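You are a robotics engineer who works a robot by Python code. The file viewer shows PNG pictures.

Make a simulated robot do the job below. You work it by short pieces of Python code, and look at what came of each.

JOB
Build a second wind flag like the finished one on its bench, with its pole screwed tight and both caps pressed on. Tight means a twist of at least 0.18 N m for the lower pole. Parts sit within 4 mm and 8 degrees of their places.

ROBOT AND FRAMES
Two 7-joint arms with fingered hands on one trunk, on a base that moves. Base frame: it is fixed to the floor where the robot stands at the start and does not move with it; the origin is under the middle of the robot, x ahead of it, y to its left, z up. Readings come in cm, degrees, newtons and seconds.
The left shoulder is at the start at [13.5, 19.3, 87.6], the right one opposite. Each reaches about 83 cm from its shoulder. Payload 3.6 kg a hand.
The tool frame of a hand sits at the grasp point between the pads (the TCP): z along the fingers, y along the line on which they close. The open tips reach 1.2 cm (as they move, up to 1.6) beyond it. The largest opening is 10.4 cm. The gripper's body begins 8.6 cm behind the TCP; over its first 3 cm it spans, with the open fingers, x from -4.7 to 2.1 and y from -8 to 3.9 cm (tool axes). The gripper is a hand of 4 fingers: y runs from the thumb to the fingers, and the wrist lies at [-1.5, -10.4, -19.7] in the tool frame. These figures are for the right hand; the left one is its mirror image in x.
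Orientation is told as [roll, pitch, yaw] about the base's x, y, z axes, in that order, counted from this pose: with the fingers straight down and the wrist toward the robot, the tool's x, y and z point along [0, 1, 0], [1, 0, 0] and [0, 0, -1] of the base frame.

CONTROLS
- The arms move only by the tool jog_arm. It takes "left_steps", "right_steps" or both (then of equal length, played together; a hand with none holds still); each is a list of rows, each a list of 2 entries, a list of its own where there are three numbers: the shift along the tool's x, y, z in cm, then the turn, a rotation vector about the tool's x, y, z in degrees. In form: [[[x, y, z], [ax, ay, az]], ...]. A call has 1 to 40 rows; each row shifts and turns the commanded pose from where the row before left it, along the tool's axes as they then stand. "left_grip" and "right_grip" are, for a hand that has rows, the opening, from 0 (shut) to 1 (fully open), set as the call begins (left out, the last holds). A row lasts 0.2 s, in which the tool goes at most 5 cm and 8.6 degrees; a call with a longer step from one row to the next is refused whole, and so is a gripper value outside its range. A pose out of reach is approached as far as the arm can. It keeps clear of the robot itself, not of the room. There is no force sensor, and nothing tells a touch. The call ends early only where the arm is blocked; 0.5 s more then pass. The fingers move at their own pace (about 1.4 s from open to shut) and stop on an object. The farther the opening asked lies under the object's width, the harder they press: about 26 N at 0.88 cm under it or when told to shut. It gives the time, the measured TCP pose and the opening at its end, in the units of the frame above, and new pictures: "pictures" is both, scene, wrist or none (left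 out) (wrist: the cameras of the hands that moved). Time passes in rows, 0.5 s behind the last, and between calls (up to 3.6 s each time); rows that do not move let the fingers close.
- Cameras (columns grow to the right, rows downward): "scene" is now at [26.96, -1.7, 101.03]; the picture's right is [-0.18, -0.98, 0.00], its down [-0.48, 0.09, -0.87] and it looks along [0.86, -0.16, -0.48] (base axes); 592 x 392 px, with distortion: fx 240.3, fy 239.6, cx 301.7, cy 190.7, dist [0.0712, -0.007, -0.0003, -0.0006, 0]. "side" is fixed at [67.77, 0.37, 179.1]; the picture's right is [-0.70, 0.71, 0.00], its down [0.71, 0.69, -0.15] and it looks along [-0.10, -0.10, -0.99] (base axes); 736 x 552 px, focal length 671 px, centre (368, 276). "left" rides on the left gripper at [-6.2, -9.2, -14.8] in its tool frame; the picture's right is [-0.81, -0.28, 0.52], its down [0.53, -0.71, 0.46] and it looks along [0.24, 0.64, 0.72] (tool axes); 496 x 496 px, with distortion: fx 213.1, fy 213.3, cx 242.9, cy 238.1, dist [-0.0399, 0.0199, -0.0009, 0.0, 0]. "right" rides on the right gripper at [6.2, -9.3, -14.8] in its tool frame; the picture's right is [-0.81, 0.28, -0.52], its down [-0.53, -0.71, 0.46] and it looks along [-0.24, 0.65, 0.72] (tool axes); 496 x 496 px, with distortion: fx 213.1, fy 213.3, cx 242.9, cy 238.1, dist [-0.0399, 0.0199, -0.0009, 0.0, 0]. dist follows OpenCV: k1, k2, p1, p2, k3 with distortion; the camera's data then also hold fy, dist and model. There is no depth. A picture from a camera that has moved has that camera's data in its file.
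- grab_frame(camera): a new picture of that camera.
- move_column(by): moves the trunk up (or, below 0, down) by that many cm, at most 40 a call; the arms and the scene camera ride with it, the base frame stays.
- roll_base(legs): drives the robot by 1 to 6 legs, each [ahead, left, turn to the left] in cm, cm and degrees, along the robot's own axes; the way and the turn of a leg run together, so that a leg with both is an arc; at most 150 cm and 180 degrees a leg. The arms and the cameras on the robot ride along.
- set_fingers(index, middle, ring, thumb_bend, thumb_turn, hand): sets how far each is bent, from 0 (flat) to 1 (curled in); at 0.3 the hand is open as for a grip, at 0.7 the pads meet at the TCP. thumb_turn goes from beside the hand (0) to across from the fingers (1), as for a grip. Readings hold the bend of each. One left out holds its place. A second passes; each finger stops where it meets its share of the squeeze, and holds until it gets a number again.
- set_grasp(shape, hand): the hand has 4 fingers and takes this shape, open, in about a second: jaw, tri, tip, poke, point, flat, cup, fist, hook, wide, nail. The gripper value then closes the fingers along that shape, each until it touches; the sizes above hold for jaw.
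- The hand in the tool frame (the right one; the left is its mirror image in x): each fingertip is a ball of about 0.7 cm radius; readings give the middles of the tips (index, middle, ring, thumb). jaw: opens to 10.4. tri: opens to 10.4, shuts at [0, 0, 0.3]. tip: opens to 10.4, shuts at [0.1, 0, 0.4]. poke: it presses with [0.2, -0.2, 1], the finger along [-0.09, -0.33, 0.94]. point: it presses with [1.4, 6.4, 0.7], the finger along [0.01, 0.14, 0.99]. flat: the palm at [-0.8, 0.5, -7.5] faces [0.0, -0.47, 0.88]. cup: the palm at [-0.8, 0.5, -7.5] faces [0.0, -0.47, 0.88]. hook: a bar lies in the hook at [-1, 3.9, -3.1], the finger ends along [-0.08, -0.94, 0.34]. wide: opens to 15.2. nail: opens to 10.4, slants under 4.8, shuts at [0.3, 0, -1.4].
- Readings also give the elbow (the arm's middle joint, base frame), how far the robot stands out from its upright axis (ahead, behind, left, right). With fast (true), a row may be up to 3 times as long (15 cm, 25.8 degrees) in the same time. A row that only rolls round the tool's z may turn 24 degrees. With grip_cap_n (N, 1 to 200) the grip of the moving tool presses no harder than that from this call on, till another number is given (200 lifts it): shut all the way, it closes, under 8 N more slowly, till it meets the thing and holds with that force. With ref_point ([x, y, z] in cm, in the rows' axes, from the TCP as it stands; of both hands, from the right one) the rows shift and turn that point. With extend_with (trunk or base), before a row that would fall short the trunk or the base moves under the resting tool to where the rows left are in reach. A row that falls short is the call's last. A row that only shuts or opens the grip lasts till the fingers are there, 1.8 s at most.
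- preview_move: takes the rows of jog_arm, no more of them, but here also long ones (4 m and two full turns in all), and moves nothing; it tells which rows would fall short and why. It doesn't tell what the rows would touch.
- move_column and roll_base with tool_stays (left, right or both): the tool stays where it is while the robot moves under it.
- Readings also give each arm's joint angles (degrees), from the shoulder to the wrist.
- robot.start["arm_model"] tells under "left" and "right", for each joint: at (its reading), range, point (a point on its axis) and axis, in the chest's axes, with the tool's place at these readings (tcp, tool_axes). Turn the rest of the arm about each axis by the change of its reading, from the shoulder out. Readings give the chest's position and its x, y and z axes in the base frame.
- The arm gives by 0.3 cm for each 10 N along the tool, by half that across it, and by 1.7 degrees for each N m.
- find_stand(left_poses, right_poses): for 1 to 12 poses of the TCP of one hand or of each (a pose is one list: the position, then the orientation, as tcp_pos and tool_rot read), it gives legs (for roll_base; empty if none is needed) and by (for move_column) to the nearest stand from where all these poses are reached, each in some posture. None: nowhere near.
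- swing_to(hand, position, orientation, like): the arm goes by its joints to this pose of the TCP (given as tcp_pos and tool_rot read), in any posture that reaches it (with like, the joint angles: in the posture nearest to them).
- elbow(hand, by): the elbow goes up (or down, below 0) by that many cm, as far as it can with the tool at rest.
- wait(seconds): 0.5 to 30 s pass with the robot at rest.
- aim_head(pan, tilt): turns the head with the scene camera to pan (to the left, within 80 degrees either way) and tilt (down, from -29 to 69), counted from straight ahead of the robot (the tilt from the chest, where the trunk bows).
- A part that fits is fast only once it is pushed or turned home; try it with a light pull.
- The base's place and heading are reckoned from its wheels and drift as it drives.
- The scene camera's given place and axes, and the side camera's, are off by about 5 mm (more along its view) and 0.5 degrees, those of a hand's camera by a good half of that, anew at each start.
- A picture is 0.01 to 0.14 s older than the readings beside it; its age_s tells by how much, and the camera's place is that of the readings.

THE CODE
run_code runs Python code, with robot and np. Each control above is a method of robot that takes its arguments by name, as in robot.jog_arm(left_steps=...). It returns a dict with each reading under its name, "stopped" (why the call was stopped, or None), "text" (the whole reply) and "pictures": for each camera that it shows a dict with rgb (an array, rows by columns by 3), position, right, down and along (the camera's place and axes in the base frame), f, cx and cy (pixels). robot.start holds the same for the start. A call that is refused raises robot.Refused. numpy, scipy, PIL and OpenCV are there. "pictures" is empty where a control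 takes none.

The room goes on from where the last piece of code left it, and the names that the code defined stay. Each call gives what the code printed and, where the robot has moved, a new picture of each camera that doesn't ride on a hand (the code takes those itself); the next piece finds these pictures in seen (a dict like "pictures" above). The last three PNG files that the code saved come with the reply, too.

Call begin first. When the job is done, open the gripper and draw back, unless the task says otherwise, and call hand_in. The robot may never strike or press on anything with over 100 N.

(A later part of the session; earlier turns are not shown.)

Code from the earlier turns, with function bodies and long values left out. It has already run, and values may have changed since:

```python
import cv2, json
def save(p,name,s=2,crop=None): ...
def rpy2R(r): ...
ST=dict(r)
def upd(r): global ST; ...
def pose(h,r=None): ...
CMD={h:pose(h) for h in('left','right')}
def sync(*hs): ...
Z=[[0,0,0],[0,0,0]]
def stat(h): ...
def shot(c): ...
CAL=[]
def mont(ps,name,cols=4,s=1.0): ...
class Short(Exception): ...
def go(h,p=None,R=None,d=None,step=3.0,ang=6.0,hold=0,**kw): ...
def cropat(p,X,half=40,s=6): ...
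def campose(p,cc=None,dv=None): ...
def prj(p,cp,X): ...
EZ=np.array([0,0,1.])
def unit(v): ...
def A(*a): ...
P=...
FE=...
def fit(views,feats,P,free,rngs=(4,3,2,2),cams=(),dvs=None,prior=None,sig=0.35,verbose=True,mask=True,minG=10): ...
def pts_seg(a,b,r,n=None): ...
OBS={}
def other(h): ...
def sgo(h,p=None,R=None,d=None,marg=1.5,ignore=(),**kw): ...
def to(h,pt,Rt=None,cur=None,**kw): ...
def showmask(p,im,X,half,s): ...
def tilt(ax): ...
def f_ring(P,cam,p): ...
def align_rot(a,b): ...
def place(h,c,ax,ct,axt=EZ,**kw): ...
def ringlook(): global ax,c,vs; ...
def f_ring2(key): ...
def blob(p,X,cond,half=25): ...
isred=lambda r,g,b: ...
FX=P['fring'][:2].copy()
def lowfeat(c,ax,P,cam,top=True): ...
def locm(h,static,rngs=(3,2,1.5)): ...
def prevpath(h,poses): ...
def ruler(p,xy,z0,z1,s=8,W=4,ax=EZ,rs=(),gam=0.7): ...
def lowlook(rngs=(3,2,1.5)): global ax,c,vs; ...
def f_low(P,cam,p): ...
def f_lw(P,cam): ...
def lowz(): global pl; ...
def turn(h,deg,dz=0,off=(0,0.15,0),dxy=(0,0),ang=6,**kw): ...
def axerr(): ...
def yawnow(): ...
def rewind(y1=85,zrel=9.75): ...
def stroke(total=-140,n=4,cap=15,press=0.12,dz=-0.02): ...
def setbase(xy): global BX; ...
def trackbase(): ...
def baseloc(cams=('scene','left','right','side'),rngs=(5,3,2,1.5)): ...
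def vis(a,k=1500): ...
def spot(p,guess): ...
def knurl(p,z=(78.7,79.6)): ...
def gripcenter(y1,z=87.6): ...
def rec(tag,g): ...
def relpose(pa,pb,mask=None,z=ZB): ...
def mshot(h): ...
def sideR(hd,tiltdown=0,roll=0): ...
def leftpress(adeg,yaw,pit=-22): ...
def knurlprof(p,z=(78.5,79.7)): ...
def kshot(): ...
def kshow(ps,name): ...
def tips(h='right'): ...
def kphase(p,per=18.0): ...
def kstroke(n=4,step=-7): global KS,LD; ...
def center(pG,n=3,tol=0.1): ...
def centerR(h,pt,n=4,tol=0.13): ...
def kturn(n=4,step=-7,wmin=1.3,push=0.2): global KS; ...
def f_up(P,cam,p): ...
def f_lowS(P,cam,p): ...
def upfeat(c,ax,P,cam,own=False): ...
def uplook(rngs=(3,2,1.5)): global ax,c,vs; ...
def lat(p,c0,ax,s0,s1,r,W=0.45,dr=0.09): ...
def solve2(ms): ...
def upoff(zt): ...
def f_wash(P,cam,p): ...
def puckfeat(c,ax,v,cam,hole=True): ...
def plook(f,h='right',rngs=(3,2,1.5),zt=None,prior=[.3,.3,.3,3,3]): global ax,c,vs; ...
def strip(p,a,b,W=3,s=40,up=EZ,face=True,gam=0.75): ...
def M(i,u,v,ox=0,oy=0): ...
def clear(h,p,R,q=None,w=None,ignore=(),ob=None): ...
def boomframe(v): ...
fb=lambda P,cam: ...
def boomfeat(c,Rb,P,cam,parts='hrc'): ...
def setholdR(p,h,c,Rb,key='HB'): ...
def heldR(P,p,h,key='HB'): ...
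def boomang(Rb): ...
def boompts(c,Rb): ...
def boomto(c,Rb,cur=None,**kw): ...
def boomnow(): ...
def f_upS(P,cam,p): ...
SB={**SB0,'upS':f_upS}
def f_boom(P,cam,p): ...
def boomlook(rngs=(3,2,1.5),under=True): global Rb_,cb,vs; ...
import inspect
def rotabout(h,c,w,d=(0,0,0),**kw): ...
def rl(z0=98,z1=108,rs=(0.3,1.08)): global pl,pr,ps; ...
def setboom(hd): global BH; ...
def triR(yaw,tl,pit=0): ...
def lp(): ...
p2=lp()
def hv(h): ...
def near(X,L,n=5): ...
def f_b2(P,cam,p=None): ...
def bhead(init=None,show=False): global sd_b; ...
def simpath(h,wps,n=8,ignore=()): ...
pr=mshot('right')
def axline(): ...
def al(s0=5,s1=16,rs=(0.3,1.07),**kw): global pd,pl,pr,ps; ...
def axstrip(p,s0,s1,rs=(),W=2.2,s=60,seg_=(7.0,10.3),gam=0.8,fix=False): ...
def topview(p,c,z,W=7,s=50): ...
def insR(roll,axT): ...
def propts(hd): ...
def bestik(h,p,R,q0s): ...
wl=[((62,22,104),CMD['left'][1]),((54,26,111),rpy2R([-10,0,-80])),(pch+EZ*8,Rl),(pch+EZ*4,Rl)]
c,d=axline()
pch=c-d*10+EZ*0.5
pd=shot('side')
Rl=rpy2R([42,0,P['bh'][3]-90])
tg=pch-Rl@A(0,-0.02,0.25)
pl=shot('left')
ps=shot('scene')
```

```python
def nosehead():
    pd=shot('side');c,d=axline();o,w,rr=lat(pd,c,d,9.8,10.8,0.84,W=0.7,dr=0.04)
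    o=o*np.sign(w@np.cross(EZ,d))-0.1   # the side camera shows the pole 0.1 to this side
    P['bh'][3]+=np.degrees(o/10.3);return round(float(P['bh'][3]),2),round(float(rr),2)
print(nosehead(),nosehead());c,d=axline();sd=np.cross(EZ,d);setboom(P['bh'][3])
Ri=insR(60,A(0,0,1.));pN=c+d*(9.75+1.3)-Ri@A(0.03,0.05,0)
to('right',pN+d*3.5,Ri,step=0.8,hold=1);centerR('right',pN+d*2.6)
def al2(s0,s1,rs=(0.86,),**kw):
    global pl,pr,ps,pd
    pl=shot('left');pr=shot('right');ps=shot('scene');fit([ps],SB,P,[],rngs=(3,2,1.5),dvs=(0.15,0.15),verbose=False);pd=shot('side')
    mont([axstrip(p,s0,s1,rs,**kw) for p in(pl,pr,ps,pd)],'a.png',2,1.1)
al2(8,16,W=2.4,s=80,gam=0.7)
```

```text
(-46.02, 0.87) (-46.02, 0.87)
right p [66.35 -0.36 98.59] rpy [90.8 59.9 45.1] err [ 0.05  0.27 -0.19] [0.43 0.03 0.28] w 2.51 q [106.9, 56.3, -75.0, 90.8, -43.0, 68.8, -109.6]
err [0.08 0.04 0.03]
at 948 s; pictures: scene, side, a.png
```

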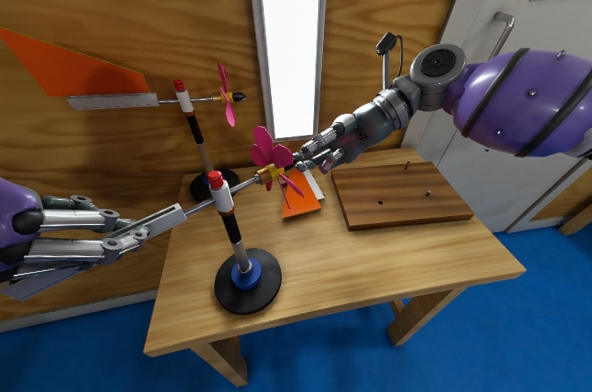

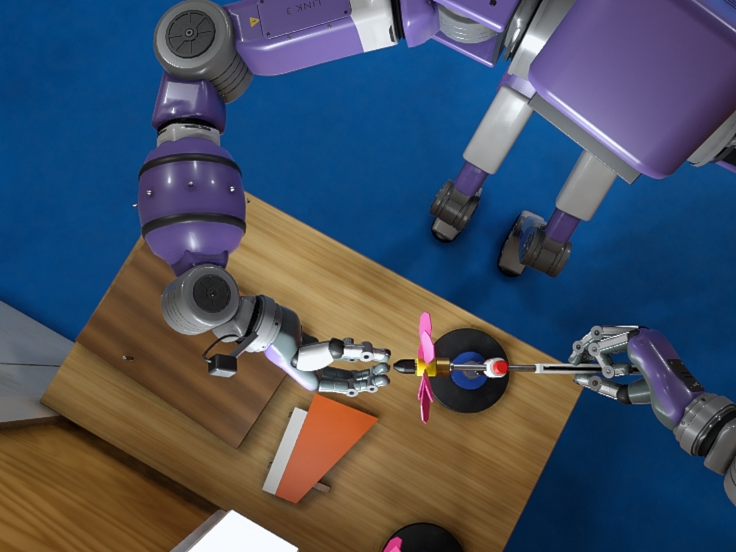

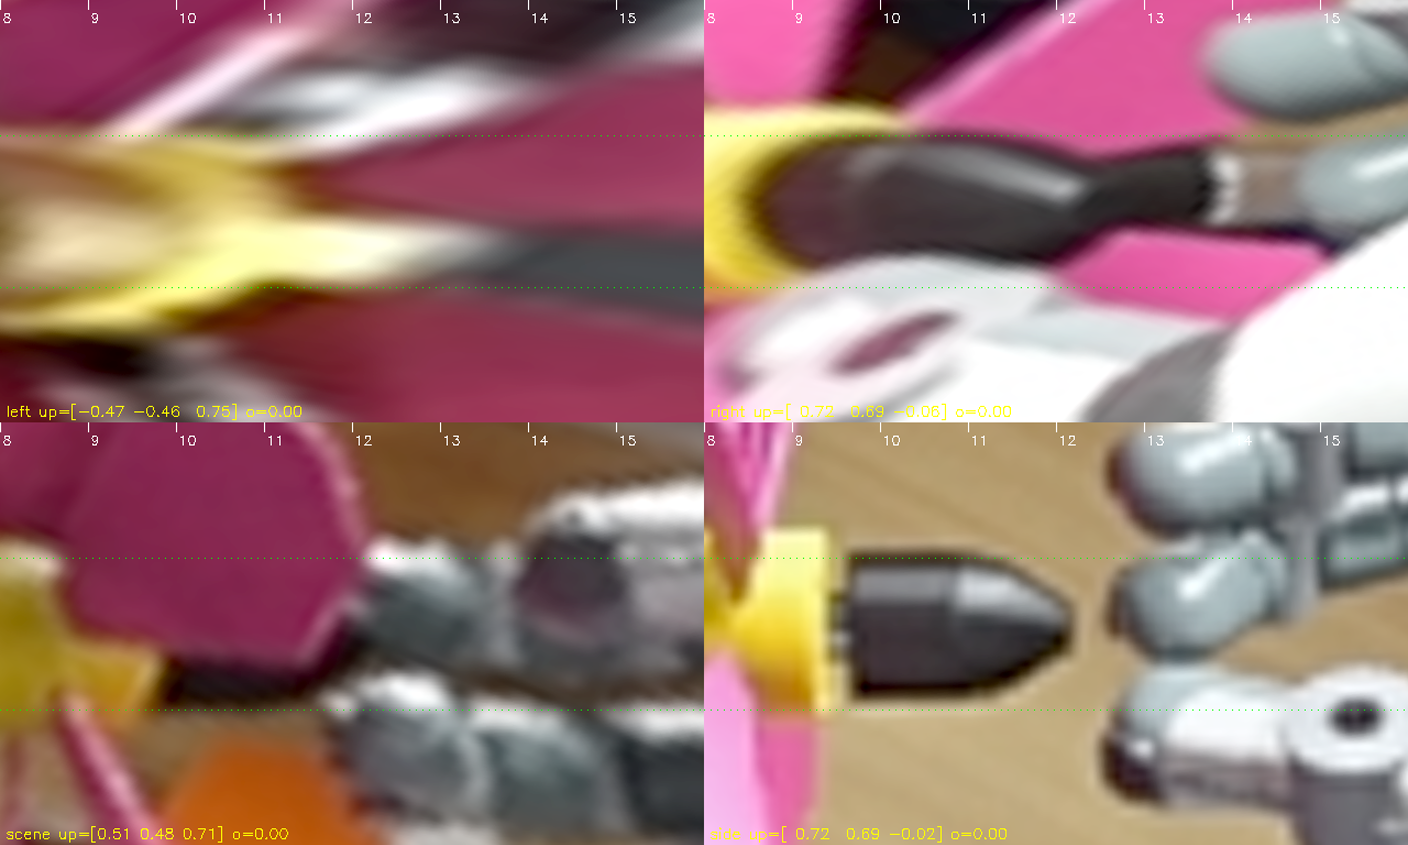

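```python
def go2(dl,dr,n=6,hold=1,**kw):
    a={}
    for h,dd in(('left',dl),('right',dr)):
        p0,Ra=CMD[h];a[h+'_steps']=[[list(map(float,Ra.T@A(*dd)/n)),[0,0,0]]]*n+[Z]*hold
    r=upd(robot.jog_arm(**a,**kw))
    if r['stopped']: sync();raise Short(r['stopped'])
    for h,dd in(('left',dl),('right',dr)): CMD[h]=(CMD[h][0]+A(*dd),CMD[h][1])
def give(): return [round(float((pose(h)[0]-CMD[h][0])@d),2) for h in('left','right')]
to('right',pN,step=0.4,hold=1)
go('right',hold=10,grip=0,cap=4);go('right',hold=3,grip=0,cap=12);print(tips(),'give',give())
ims=[axstrip(shot('side'),-2,14,(0.86,),W=1.5,s=70,gam=0.6)]
for k in range(4):
    go2(d*0.12,-d*0.24,n=3);print(give(),ST['left_gripper_width'],ST['right_gripper_width'],tips())
    ims.append(axstrip(shot('side'),-2,14,(0.86,),W=1.5,s=70,gam=0.6))
mont(ims,'a.png',1,1.1)
```

```text
right p [63.75  2.32 98.85] rpy [91.  59.9 45.1] err [ 0.08  0.37 -0.16] [0.5  0.1  0.11] w 2.51 q [106.8, 55.9, -75.2, 97.8, -45.3, 63.3, -104.2]
right p [63.74  2.31 98.88] rpy [91.  59.9 45.1] err [ 0.07  0.36 -0.13] [0.5  0.1  0.11] w 1.14 q [106.8, 55.9, -75.2, 97.8, -45.3, 63.3, -104.2]
right p [63.72  2.31 98.9 ] rpy [91.  59.8 45.1] err [ 0.05  0.36 -0.11] [0.57 0.03 0.11] w 1.14 q [106.8, 55.9, -75.2, 97.9, -45.3, 63.3, -104.1]
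idx [0.84 1.21 0.4 ] mid [-0.86  1.2   0.42] th [-0.02 -1.31  0.31] give [0.15, -0.23]
[0.02, -0.14] 0.09 1.09 idx [0.92 1.26 0.36] mid [-0.86  1.2   0.42] th [-0.03 -1.22  0.29]
[-0.08, 0.04] 0.08 1.01 idx [0.92 1.26 0.36] mid [-0.86  1.2   0.42] th [-0.03 -1.22  0.29]
[-0.11, 0.24] 0.01 1.05 idx [0.84 1.07 0.4 ] mid [-0.89  1.22  0.32] th [-0.03 -1.22  0.29]
[0.02, 0.45] 0.09 1.06 idx [0.84 1.07 0.4 ] mid [-0.89  1.22  0.32] th [-0.03 -1.22  0.29]
at 958 s; pictures: scene, side, a.png
```

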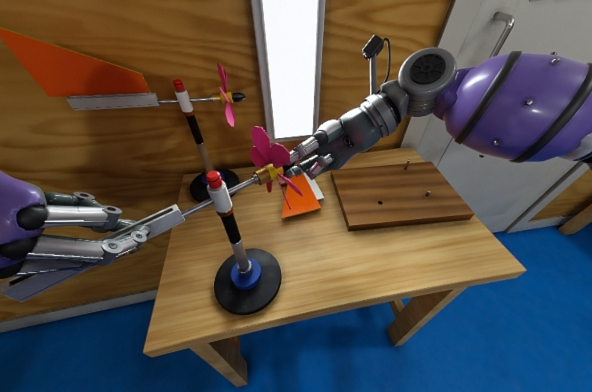

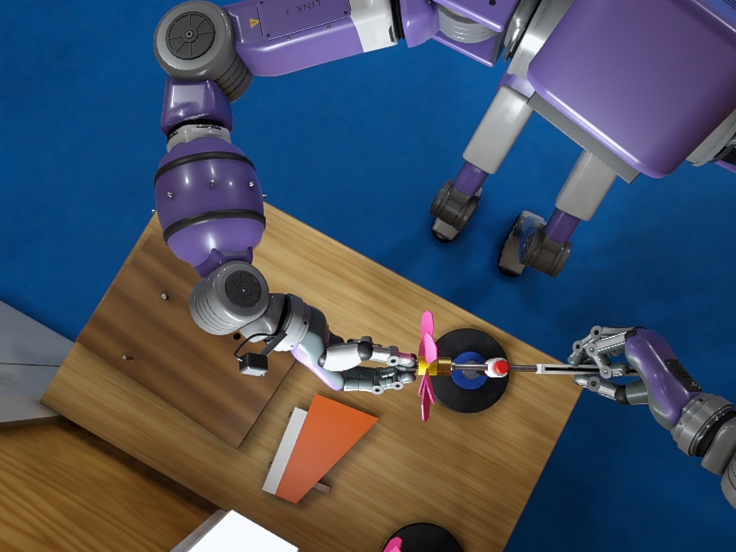

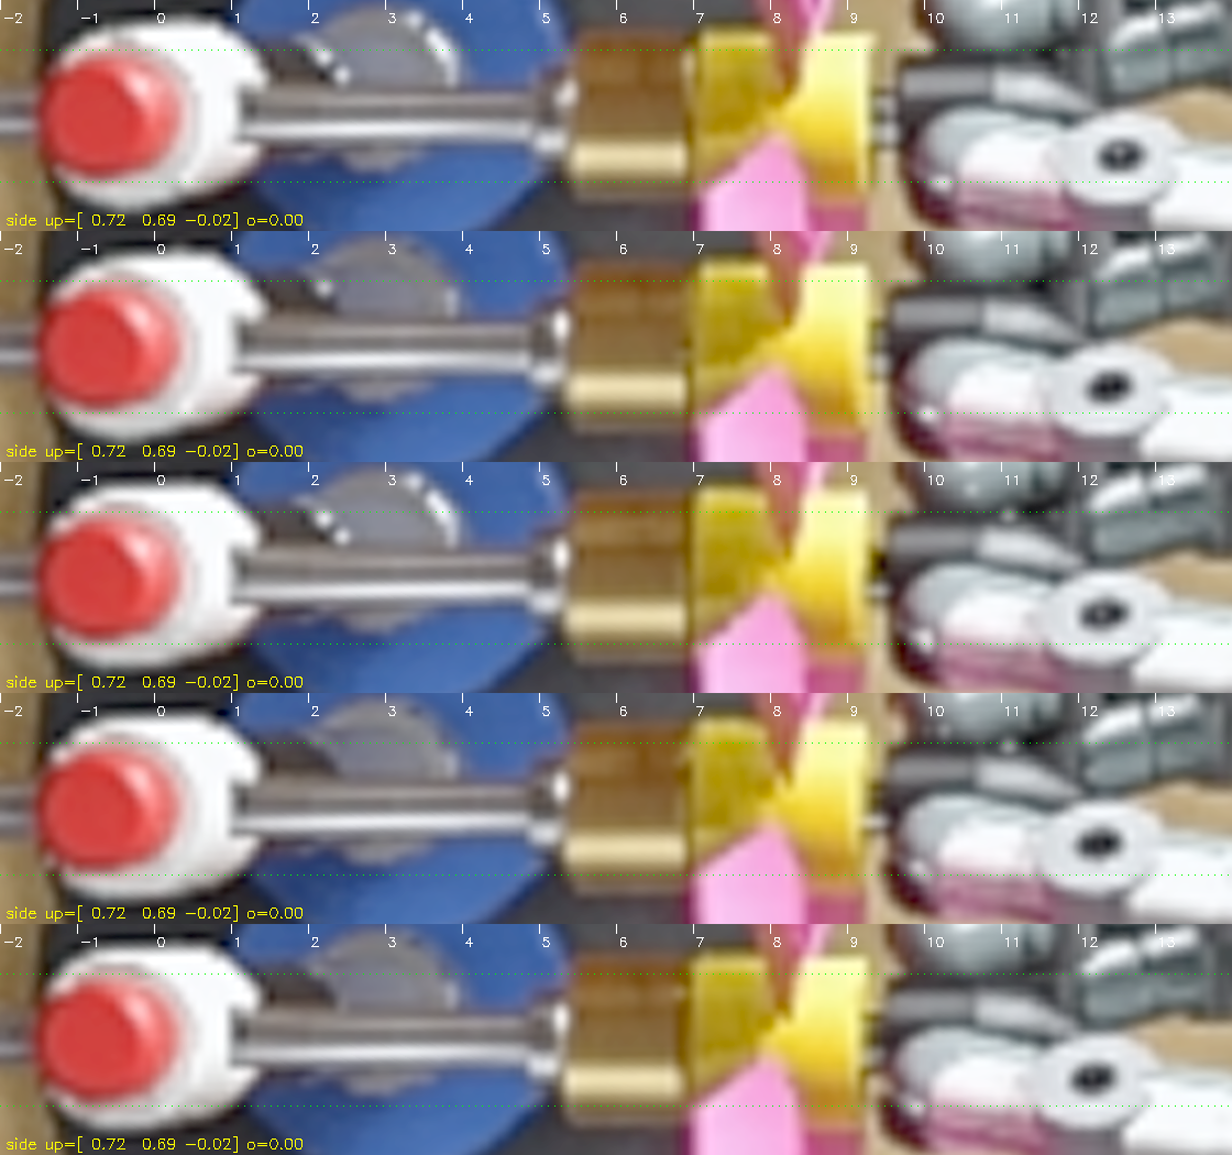

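```python
go2(-d*0.35,d*0.68,n=5);print(give())
go('right',hold=2,grip=0.2,quiet=True);go('right',d=-d*0.05,hold=8,grip=0,cap=5);print(tips(),give())
ims=[axstrip(shot('side'),-2,14,(0.86,),W=1.5,s=70,gam=0.6)]
for k in range(2):
    go('right',d=d*0.25,step=0.1,hold=1,quiet=True);print(give(),ST['right_gripper_width'],tips())
    ims.append(axstrip(shot('side'),-2,14,(0.86,),W=1.5,s=70,gam=0.6))
mont(ims,'a.png',1,1.1)
```

```text
[0.05, -0.21]
right p [63.62  2.58 98.96] rpy [90.8 59.9 44.7] err [ 0.18  0.4  -0.05] [ 0.43  0.03 -0.12] w 1.21 q [106.7, 55.7, -75.0, 98.4, -45.9, 62.8, -103.3]
idx [0.88 1.05 0.44] mid [-0.89  1.21  0.3 ] th [-0.18 -1.36  0.32] [0.05, -0.16]
[0.04, -0.28] 1.19 idx [0.88 1.05 0.44] mid [-0.89  1.21  0.3 ] th [-0.18 -1.36  0.32]
[0.01, -0.13] 1.18 idx [0.88 1.05 0.44] mid [-0.89  1.21  0.3 ] th [-0.18 -1.36  0.32]
at 966 s; pictures: scene, side, a.png
```

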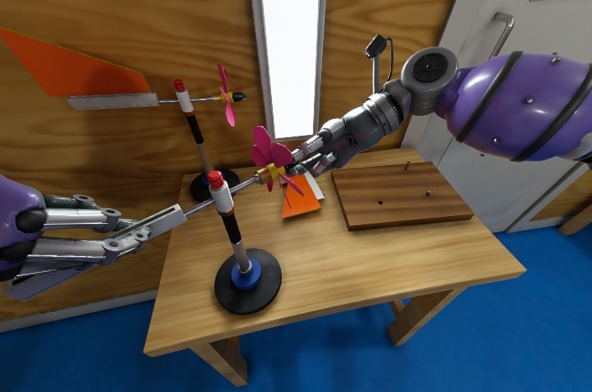

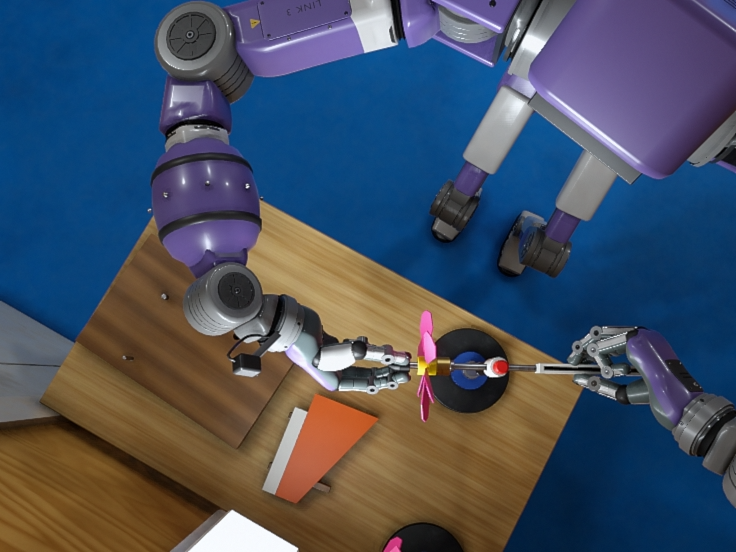

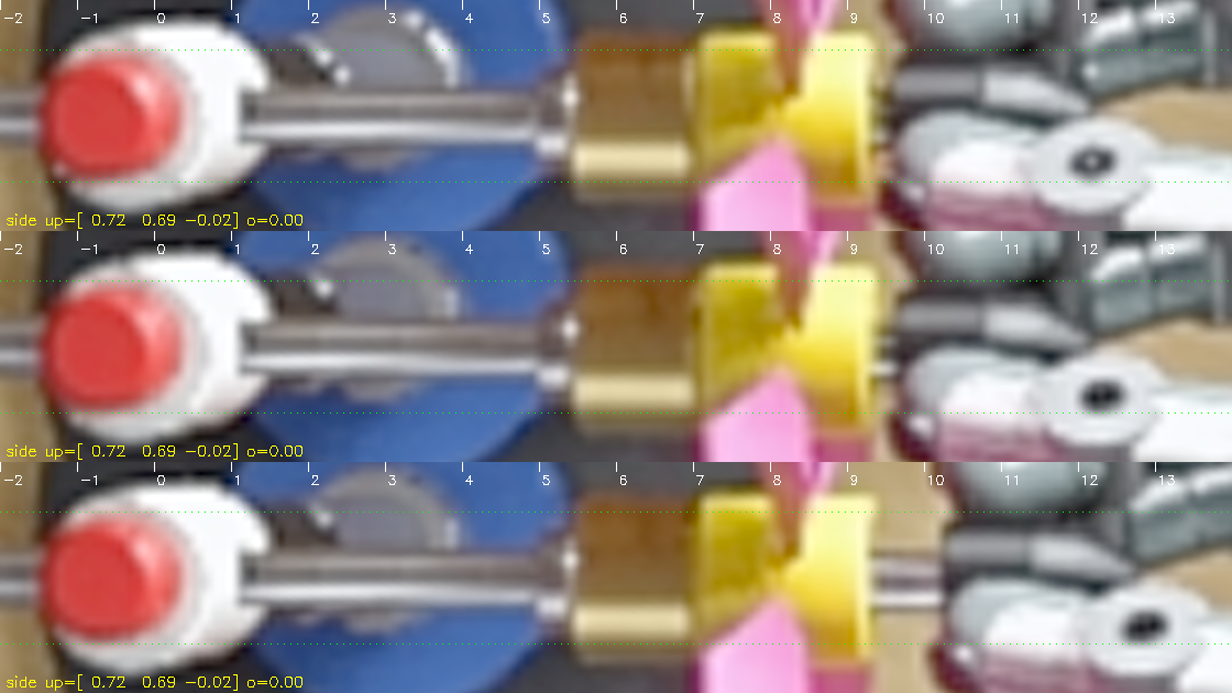

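```python
go('right',hold=2,grip=0,cap=12,quiet=True)
go('right',d=-d*0.6,step=0.12,hold=1);print(give())
ims=[axstrip(shot('side'),-2,14,(0.86,),W=1.5,s=70,gam=0.6)]
for k in range(4):
    go2(d*0.11,-d*0.2,n=3);g=give();print(g,ST['left_gripper_width'],ST['right_gripper_width'],tips())
    ims.append(axstrip(shot('side'),-2,14,(0.86,),W=1.5,s=70,gam=0.6))
    if g[1]>0.42: break
nk=k+1;mont(ims,'a.png',1,1.1)
```

```text
right p [63.48  2.61 99.07] rpy [90.8 59.9 44.9] err [0.11 0.35 0.06] [0.43 0.03 0.08] w 0.99 q [106.5, 55.8, -74.7, 98.6, -46.0, 62.8, -103.2]
[0.05, -0.18]
[-0.03, 0.11] 0.15 1.0 idx [0.92 1.17 0.49] mid [-0.84  1.28  0.28] th [-0.1  -1.31  0.35]
[-0.18, 0.1] 0.15 0.99 idx [0.91 0.97 0.4 ] mid [-0.97  1.02  0.3 ] th [-0.05 -1.3   0.33]
[-0.32, 0.29] 0.15 1.02 idx [0.91 0.97 0.4 ] mid [-0.88  1.24  0.32] th [-0.07 -1.2   0.32]
[-0.23, 0.43] 0.15 1.08 idx [0.91 0.97 0.4 ] mid [-0.81  1.06  0.29] th [-0.07 -1.32  0.32]
at 973 s; pictures: scene, side, a.png
```

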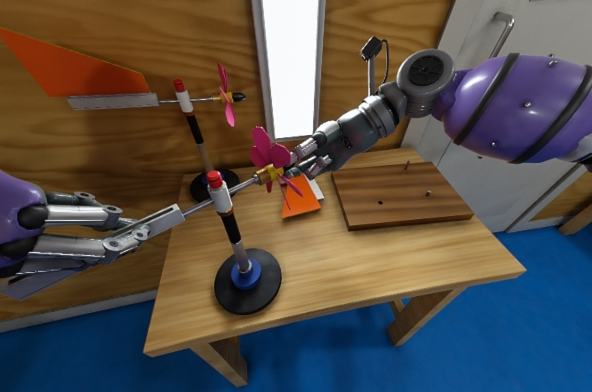

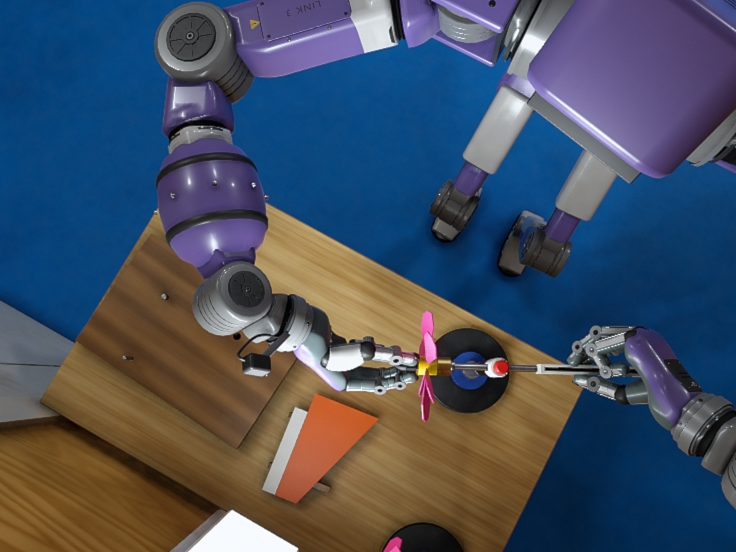

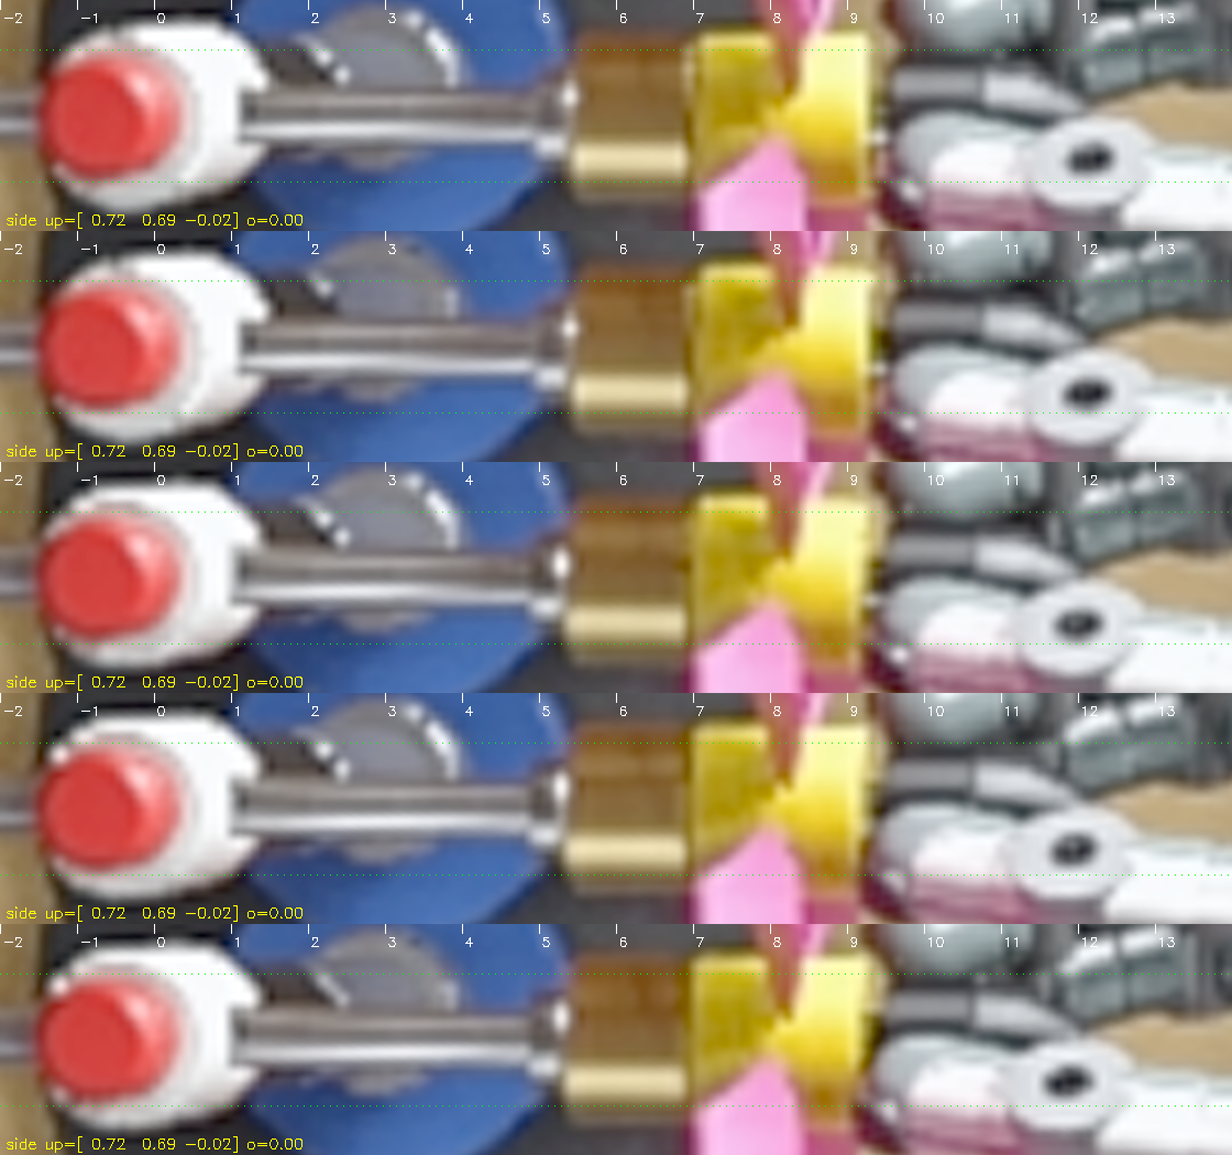

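```python
go2(-d*0.33,d*0.45,n=4);print(give())
go('right',hold=2,grip=0.2,quiet=True);go2(-d*0.1,d*0.95,n=4);print(give())
go('right',hold=8,grip=0,cap=4,quiet=True);go('right',hold=2,grip=0,cap=12);print(tips(),give())
ims=[axstrip(shot('side'),-2,14,(0.86,),W=1.5,s=70,gam=0.6)];nk=0
for k in range(5):
    go2(d*0.11,-d*0.2,n=3);g=give();nk+=1;print(g,ST['left_gripper_width'],ST['right_gripper_width'],tips())
    if k%2==0 or g[1]>0.45: ims.append(axstrip(shot('side'),-2,14,(0.86,),W=1.5,s=70,gam=0.6))
    if g[1]>0.45: break
mont(ims,'a.png',1,1.1)
```

```text
[0.05, -0.0]
[0.07, -0.27]
right p [63.77  2.23 98.91] rpy [90.9 60.  44.8] err [-0.02  0.41 -0.1 ] [ 0.39  0.14 -0.1 ] w 1.06 q [106.5, 55.9, -74.0, 97.8, -45.8, 63.9, -103.5]
idx [0.84 0.89 0.39] mid [-0.85  1.38  0.43] th [ 0.01 -1.29  0.3 ] [0.06, -0.31]
[-0.04, -0.05] 0.12 1.1 idx [0.76 0.92 0.33] mid [-0.92  1.29  0.24] th [-0.02 -1.15  0.2 ]
[-0.05, 0.13] 0.12 1.1 idx [0.76 0.92 0.33] mid [-0.92  1.29  0.24] th [-0.02 -1.15  0.2 ]
[-0.09, 0.16] 0.12 1.14 idx [0.76 0.79 0.37] mid [-0.92  1.29  0.24] th [-0.02 -1.15  0.2 ]
[-0.21, 0.46] 0.13 1.13 idx [0.95 0.88 0.29] mid [-0.92  1.29  0.24] th [-0.02 -1.15  0.2 ]
at 984 s; pictures: scene, side, a.png
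```

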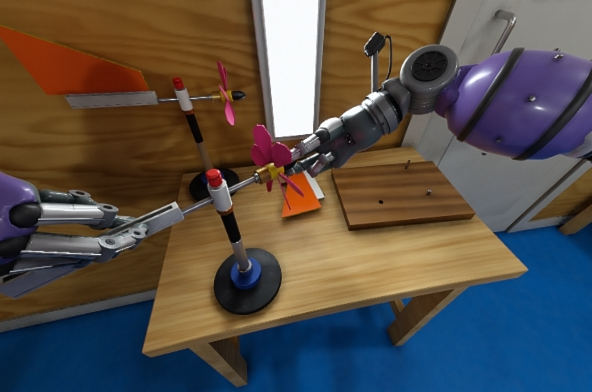

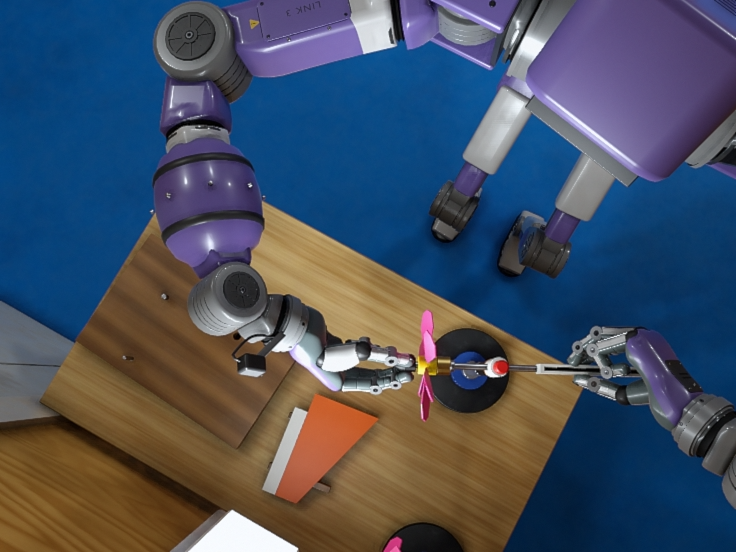

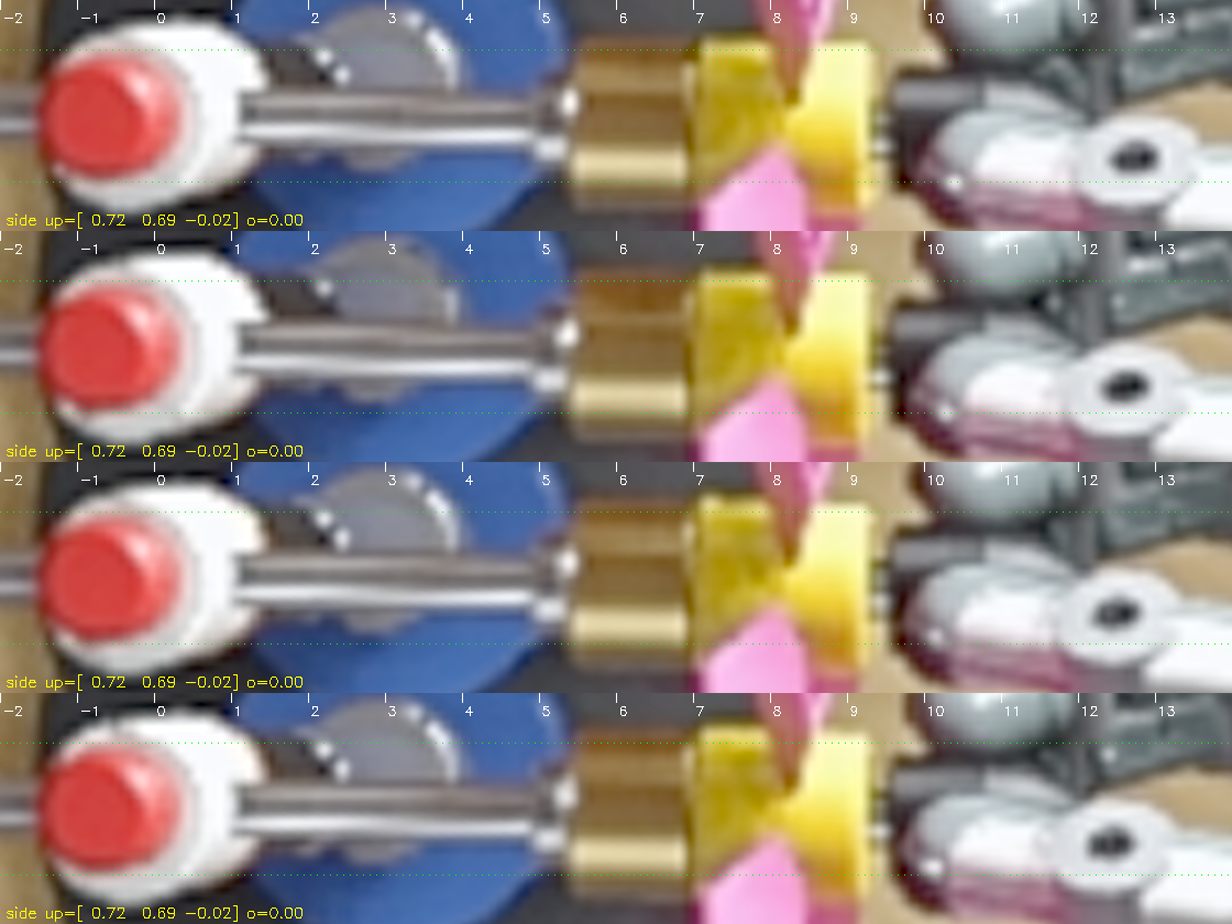

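```python
go2(-d*0.33,d*0.5,n=4);print(give())
go('right',hold=2,grip=0.2,quiet=True);go2(-d*0.08,-d*0.05,n=2);print(give())
go('right',hold=14,grip=0,cap=2);print(tips(),give())
ims=[axstrip(shot('side'),6,14,(0.86,),W=1.5,s=80,gam=0.6)]
for k in range(3):
    go('right',d=d*0.13,step=0.07,hold=1,quiet=True);print(give(),ST['right_gripper_width'],tips())
    ims.append(axstrip(shot('side'),6,14,(0.86,),W=1.5,s=80,gam=0.6))
mont(ims,'a.png',1,1.2)
```

```text
[0.02, -0.09]
[0.05, -0.2]
right p [63.69  2.54 98.95] rpy [90.7 59.9 44.7] err [ 0.14  0.46 -0.06] [ 0.39 -0.   -0.03] w 1.16 q [107.9, 56.0, -75.8, 98.5, -45.2, 62.7, -103.4]
idx [0.88 1.08 0.35] mid [-0.84  1.45  0.37] th [-0.03 -1.29  0.29] [-0.04, -0.23]
[-0.03, -0.4] 1.16 idx [0.88 1.08 0.35] mid [-0.84  1.45  0.37] th [-0.03 -1.29  0.29]
[-0.03, -0.47] 1.13 idx [0.88 1.08 0.35] mid [-0.84  1.45  0.37] th [ 0.01 -1.41  0.29]
[-0.03, -0.42] 1.08 idx [0.88 1.17 0.43] mid [-0.84  1.45  0.37] th [ 0.   -1.25  0.23]
at 994 s; pictures: scene, side, a.png
```

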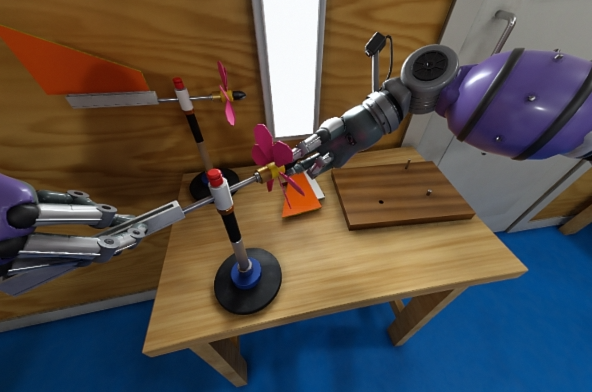

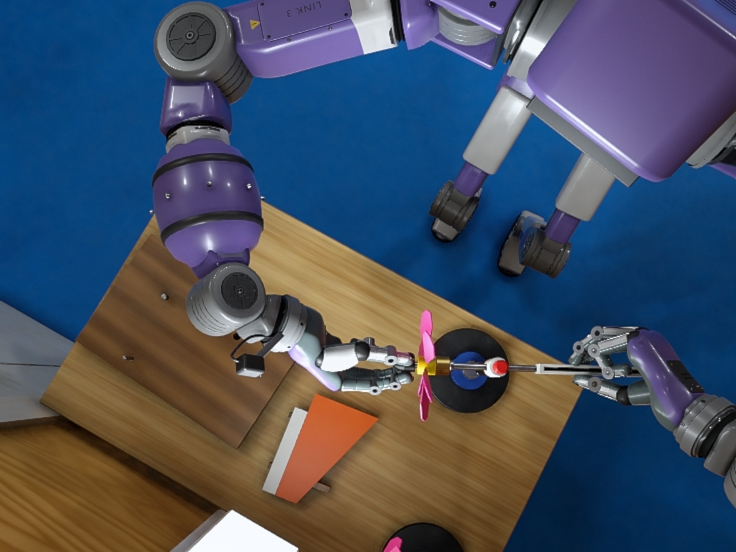

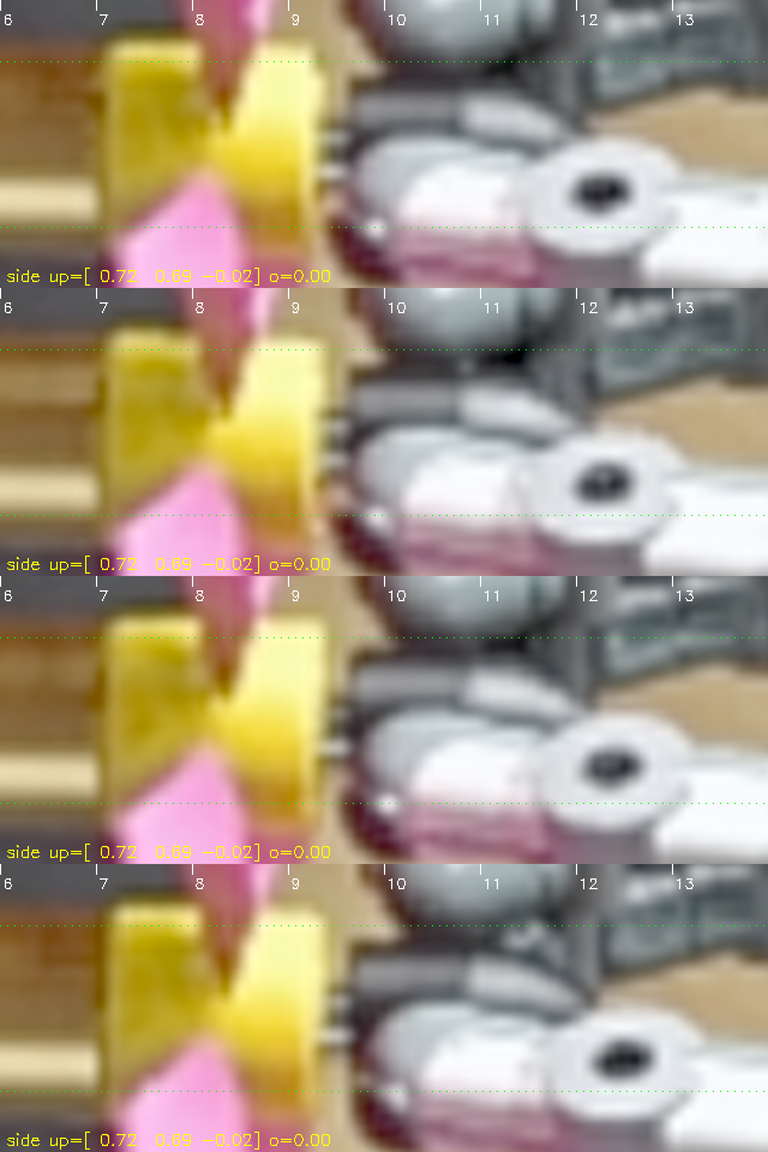

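```python
go('right',hold=2,grip=0.25,quiet=True)
go('right',d=d*2.5,step=0.4,quiet=True);go('right',d=d*7,step=1.5)
OBS['nprop']=np.vstack([propts(P['bh'][3]),pts_seg(c+d*9,c+d*11.5,0.9)])
VV=[]
for p_,o in (((76,-12,98),[0,0,-10]),((83,-6,88),[0,0,-20]),((90,-4,85),[0,0,-45]),((78,-7,82),[0,0,-30])):
    try:
        sgo('right',p_,rpy2R(o),marg=2,hold=2);VV.append(mshot('right'))
    except Short as e: print(e)
mont(VV,'a.png',2,1.4)
```

```text
right p [70.42 -4.69 98.85] rpy [90.9 59.8 44.9] err [ 0.01  0.35 -0.04] [ 0.53 -0.   -0.  ] w 2.41 q [107.1, 55.5, -72.1, 78.5, -41.9, 79.2, -115.4]
right p [ 76.03 -11.61  97.9 ] rpy [  0.6   0.2 -10.2] err [ 0.03  0.39 -0.1 ] [ 0.63  0.09 -0.2 ] w 2.41 q [135.6, 54.5, -91.5, 112.8, -116.2, 91.3, -96.3]
right p [82.82 -5.49 87.85] rpy [  0.4   0.  -20.2] err [-0.18  0.51 -0.15] [ 0.38 -0.14 -0.2 ] w 2.41 q [124.9, 36.3, -97.5, 89.6, -125.3, 84.9, -86.0]
PREVIEW clearance [('lamp', 0.4), ('wall', 3.8)]
PREVIEW clearance [('nprop', -0.8), ('boom', 0.2)]
at 1004 s; pictures: scene, side, a.png
```

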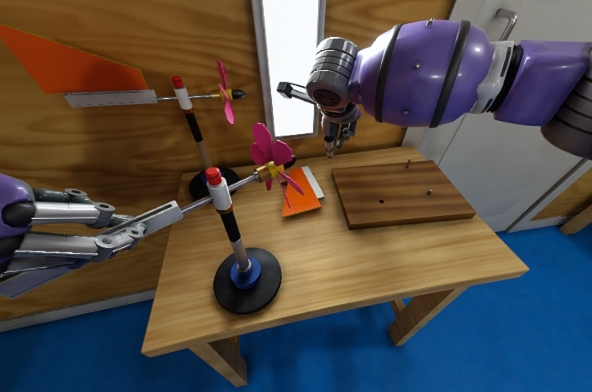

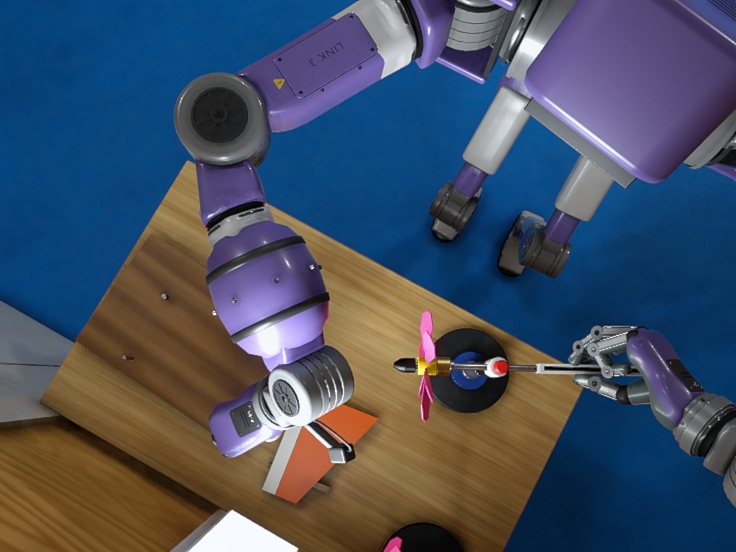

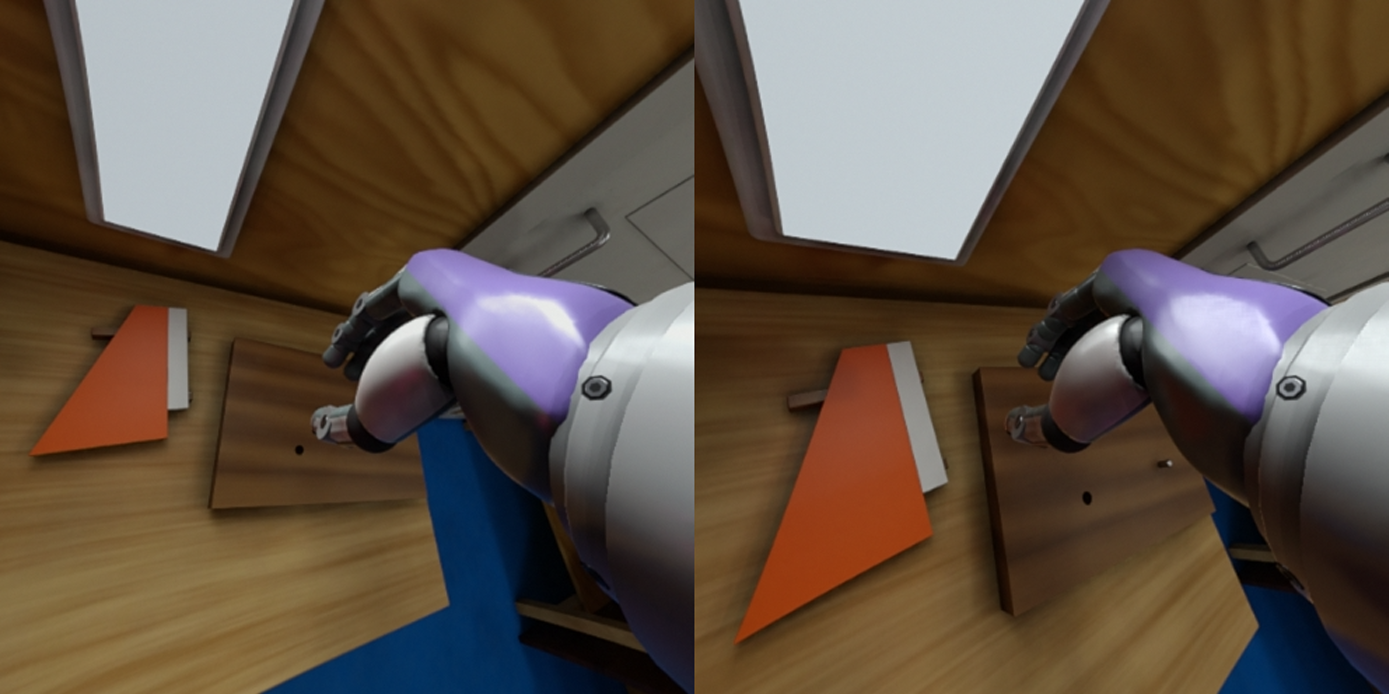

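```python
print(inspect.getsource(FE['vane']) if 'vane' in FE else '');print(P['vane'])
VB=A(74.88,-3.47,76.05);fV=unit(A(89.61,2.73,76.05)-VB);uV=np.cross(EZ,fV)
def planeview(p,o,e1,e2,r1,r2,s=50,gam=0.8):
    a=np.arange(r1[0],r1[1],1/s);b=np.arange(r2[1],r2[0],-1/s);X=o+a[None,:,None]*e1+b[:,None,None]*e2
    uv=prj(p,campose(p),X.reshape(-1,3)).reshape(len(b),len(a),2).astype(np.float32);im=cv2.remap(p['rgb'],uv[...,0],uv[...,1],cv2.INTER_CUBIC);im=(255*(im/255.)**gam).astype(np.uint8)
    for t in range(int(np.ceil(r1[0])),int(r1[1])+1): x=int((t-r1[0])*s);cv2.line(im,(x,0),(x,8),(255,255,255),1);cv2.putText(im,str(t),(x+2,20),0,0.4,(255,255,255),1)
    for t in range(int(np.ceil(r2[0])),int(r2[1])+1): y=int((r2[1]-t)*s);cv2.line(im,(0,y),(8,y),(255,255,255),1);cv2.putText(im,str(t),(10,y+4),0,0.4,(255,255,255),1)
    return im
print(near(A(82,1,76),CAL,10))
sdv=CAL[27]
mont([planeview(p,VB,fV,uV,(-2,18),(-4,11),38) for p in VV+[sdv,p2]],'a.png',2,1)
cF=A(*FX,98.95);dF=hv(-70)
cc=near(cF-dF*12+EZ*4,CAL,6);print(cc)
mont([planeview(p,cF,dF,EZ,(-24,-2),(-2,13),35) for p in [CAL[i] for _,i,_ in cc[:3]]+[shot('scene')]],'b.png',2,1)
```

```text
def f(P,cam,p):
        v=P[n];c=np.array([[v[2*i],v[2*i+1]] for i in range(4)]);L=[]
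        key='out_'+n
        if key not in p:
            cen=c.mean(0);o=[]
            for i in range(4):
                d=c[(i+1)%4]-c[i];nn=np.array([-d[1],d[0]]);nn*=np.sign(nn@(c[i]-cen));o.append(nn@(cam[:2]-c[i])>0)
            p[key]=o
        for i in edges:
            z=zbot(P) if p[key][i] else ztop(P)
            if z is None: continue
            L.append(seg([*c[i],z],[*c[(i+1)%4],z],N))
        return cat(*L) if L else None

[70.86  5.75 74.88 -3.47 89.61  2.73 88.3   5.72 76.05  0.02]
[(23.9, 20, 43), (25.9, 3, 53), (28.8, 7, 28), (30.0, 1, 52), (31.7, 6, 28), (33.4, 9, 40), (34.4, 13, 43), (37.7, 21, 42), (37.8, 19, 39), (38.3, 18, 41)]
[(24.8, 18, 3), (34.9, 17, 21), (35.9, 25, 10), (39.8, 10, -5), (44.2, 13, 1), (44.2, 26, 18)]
at 1004 s; pictures: a.png, b.png
```

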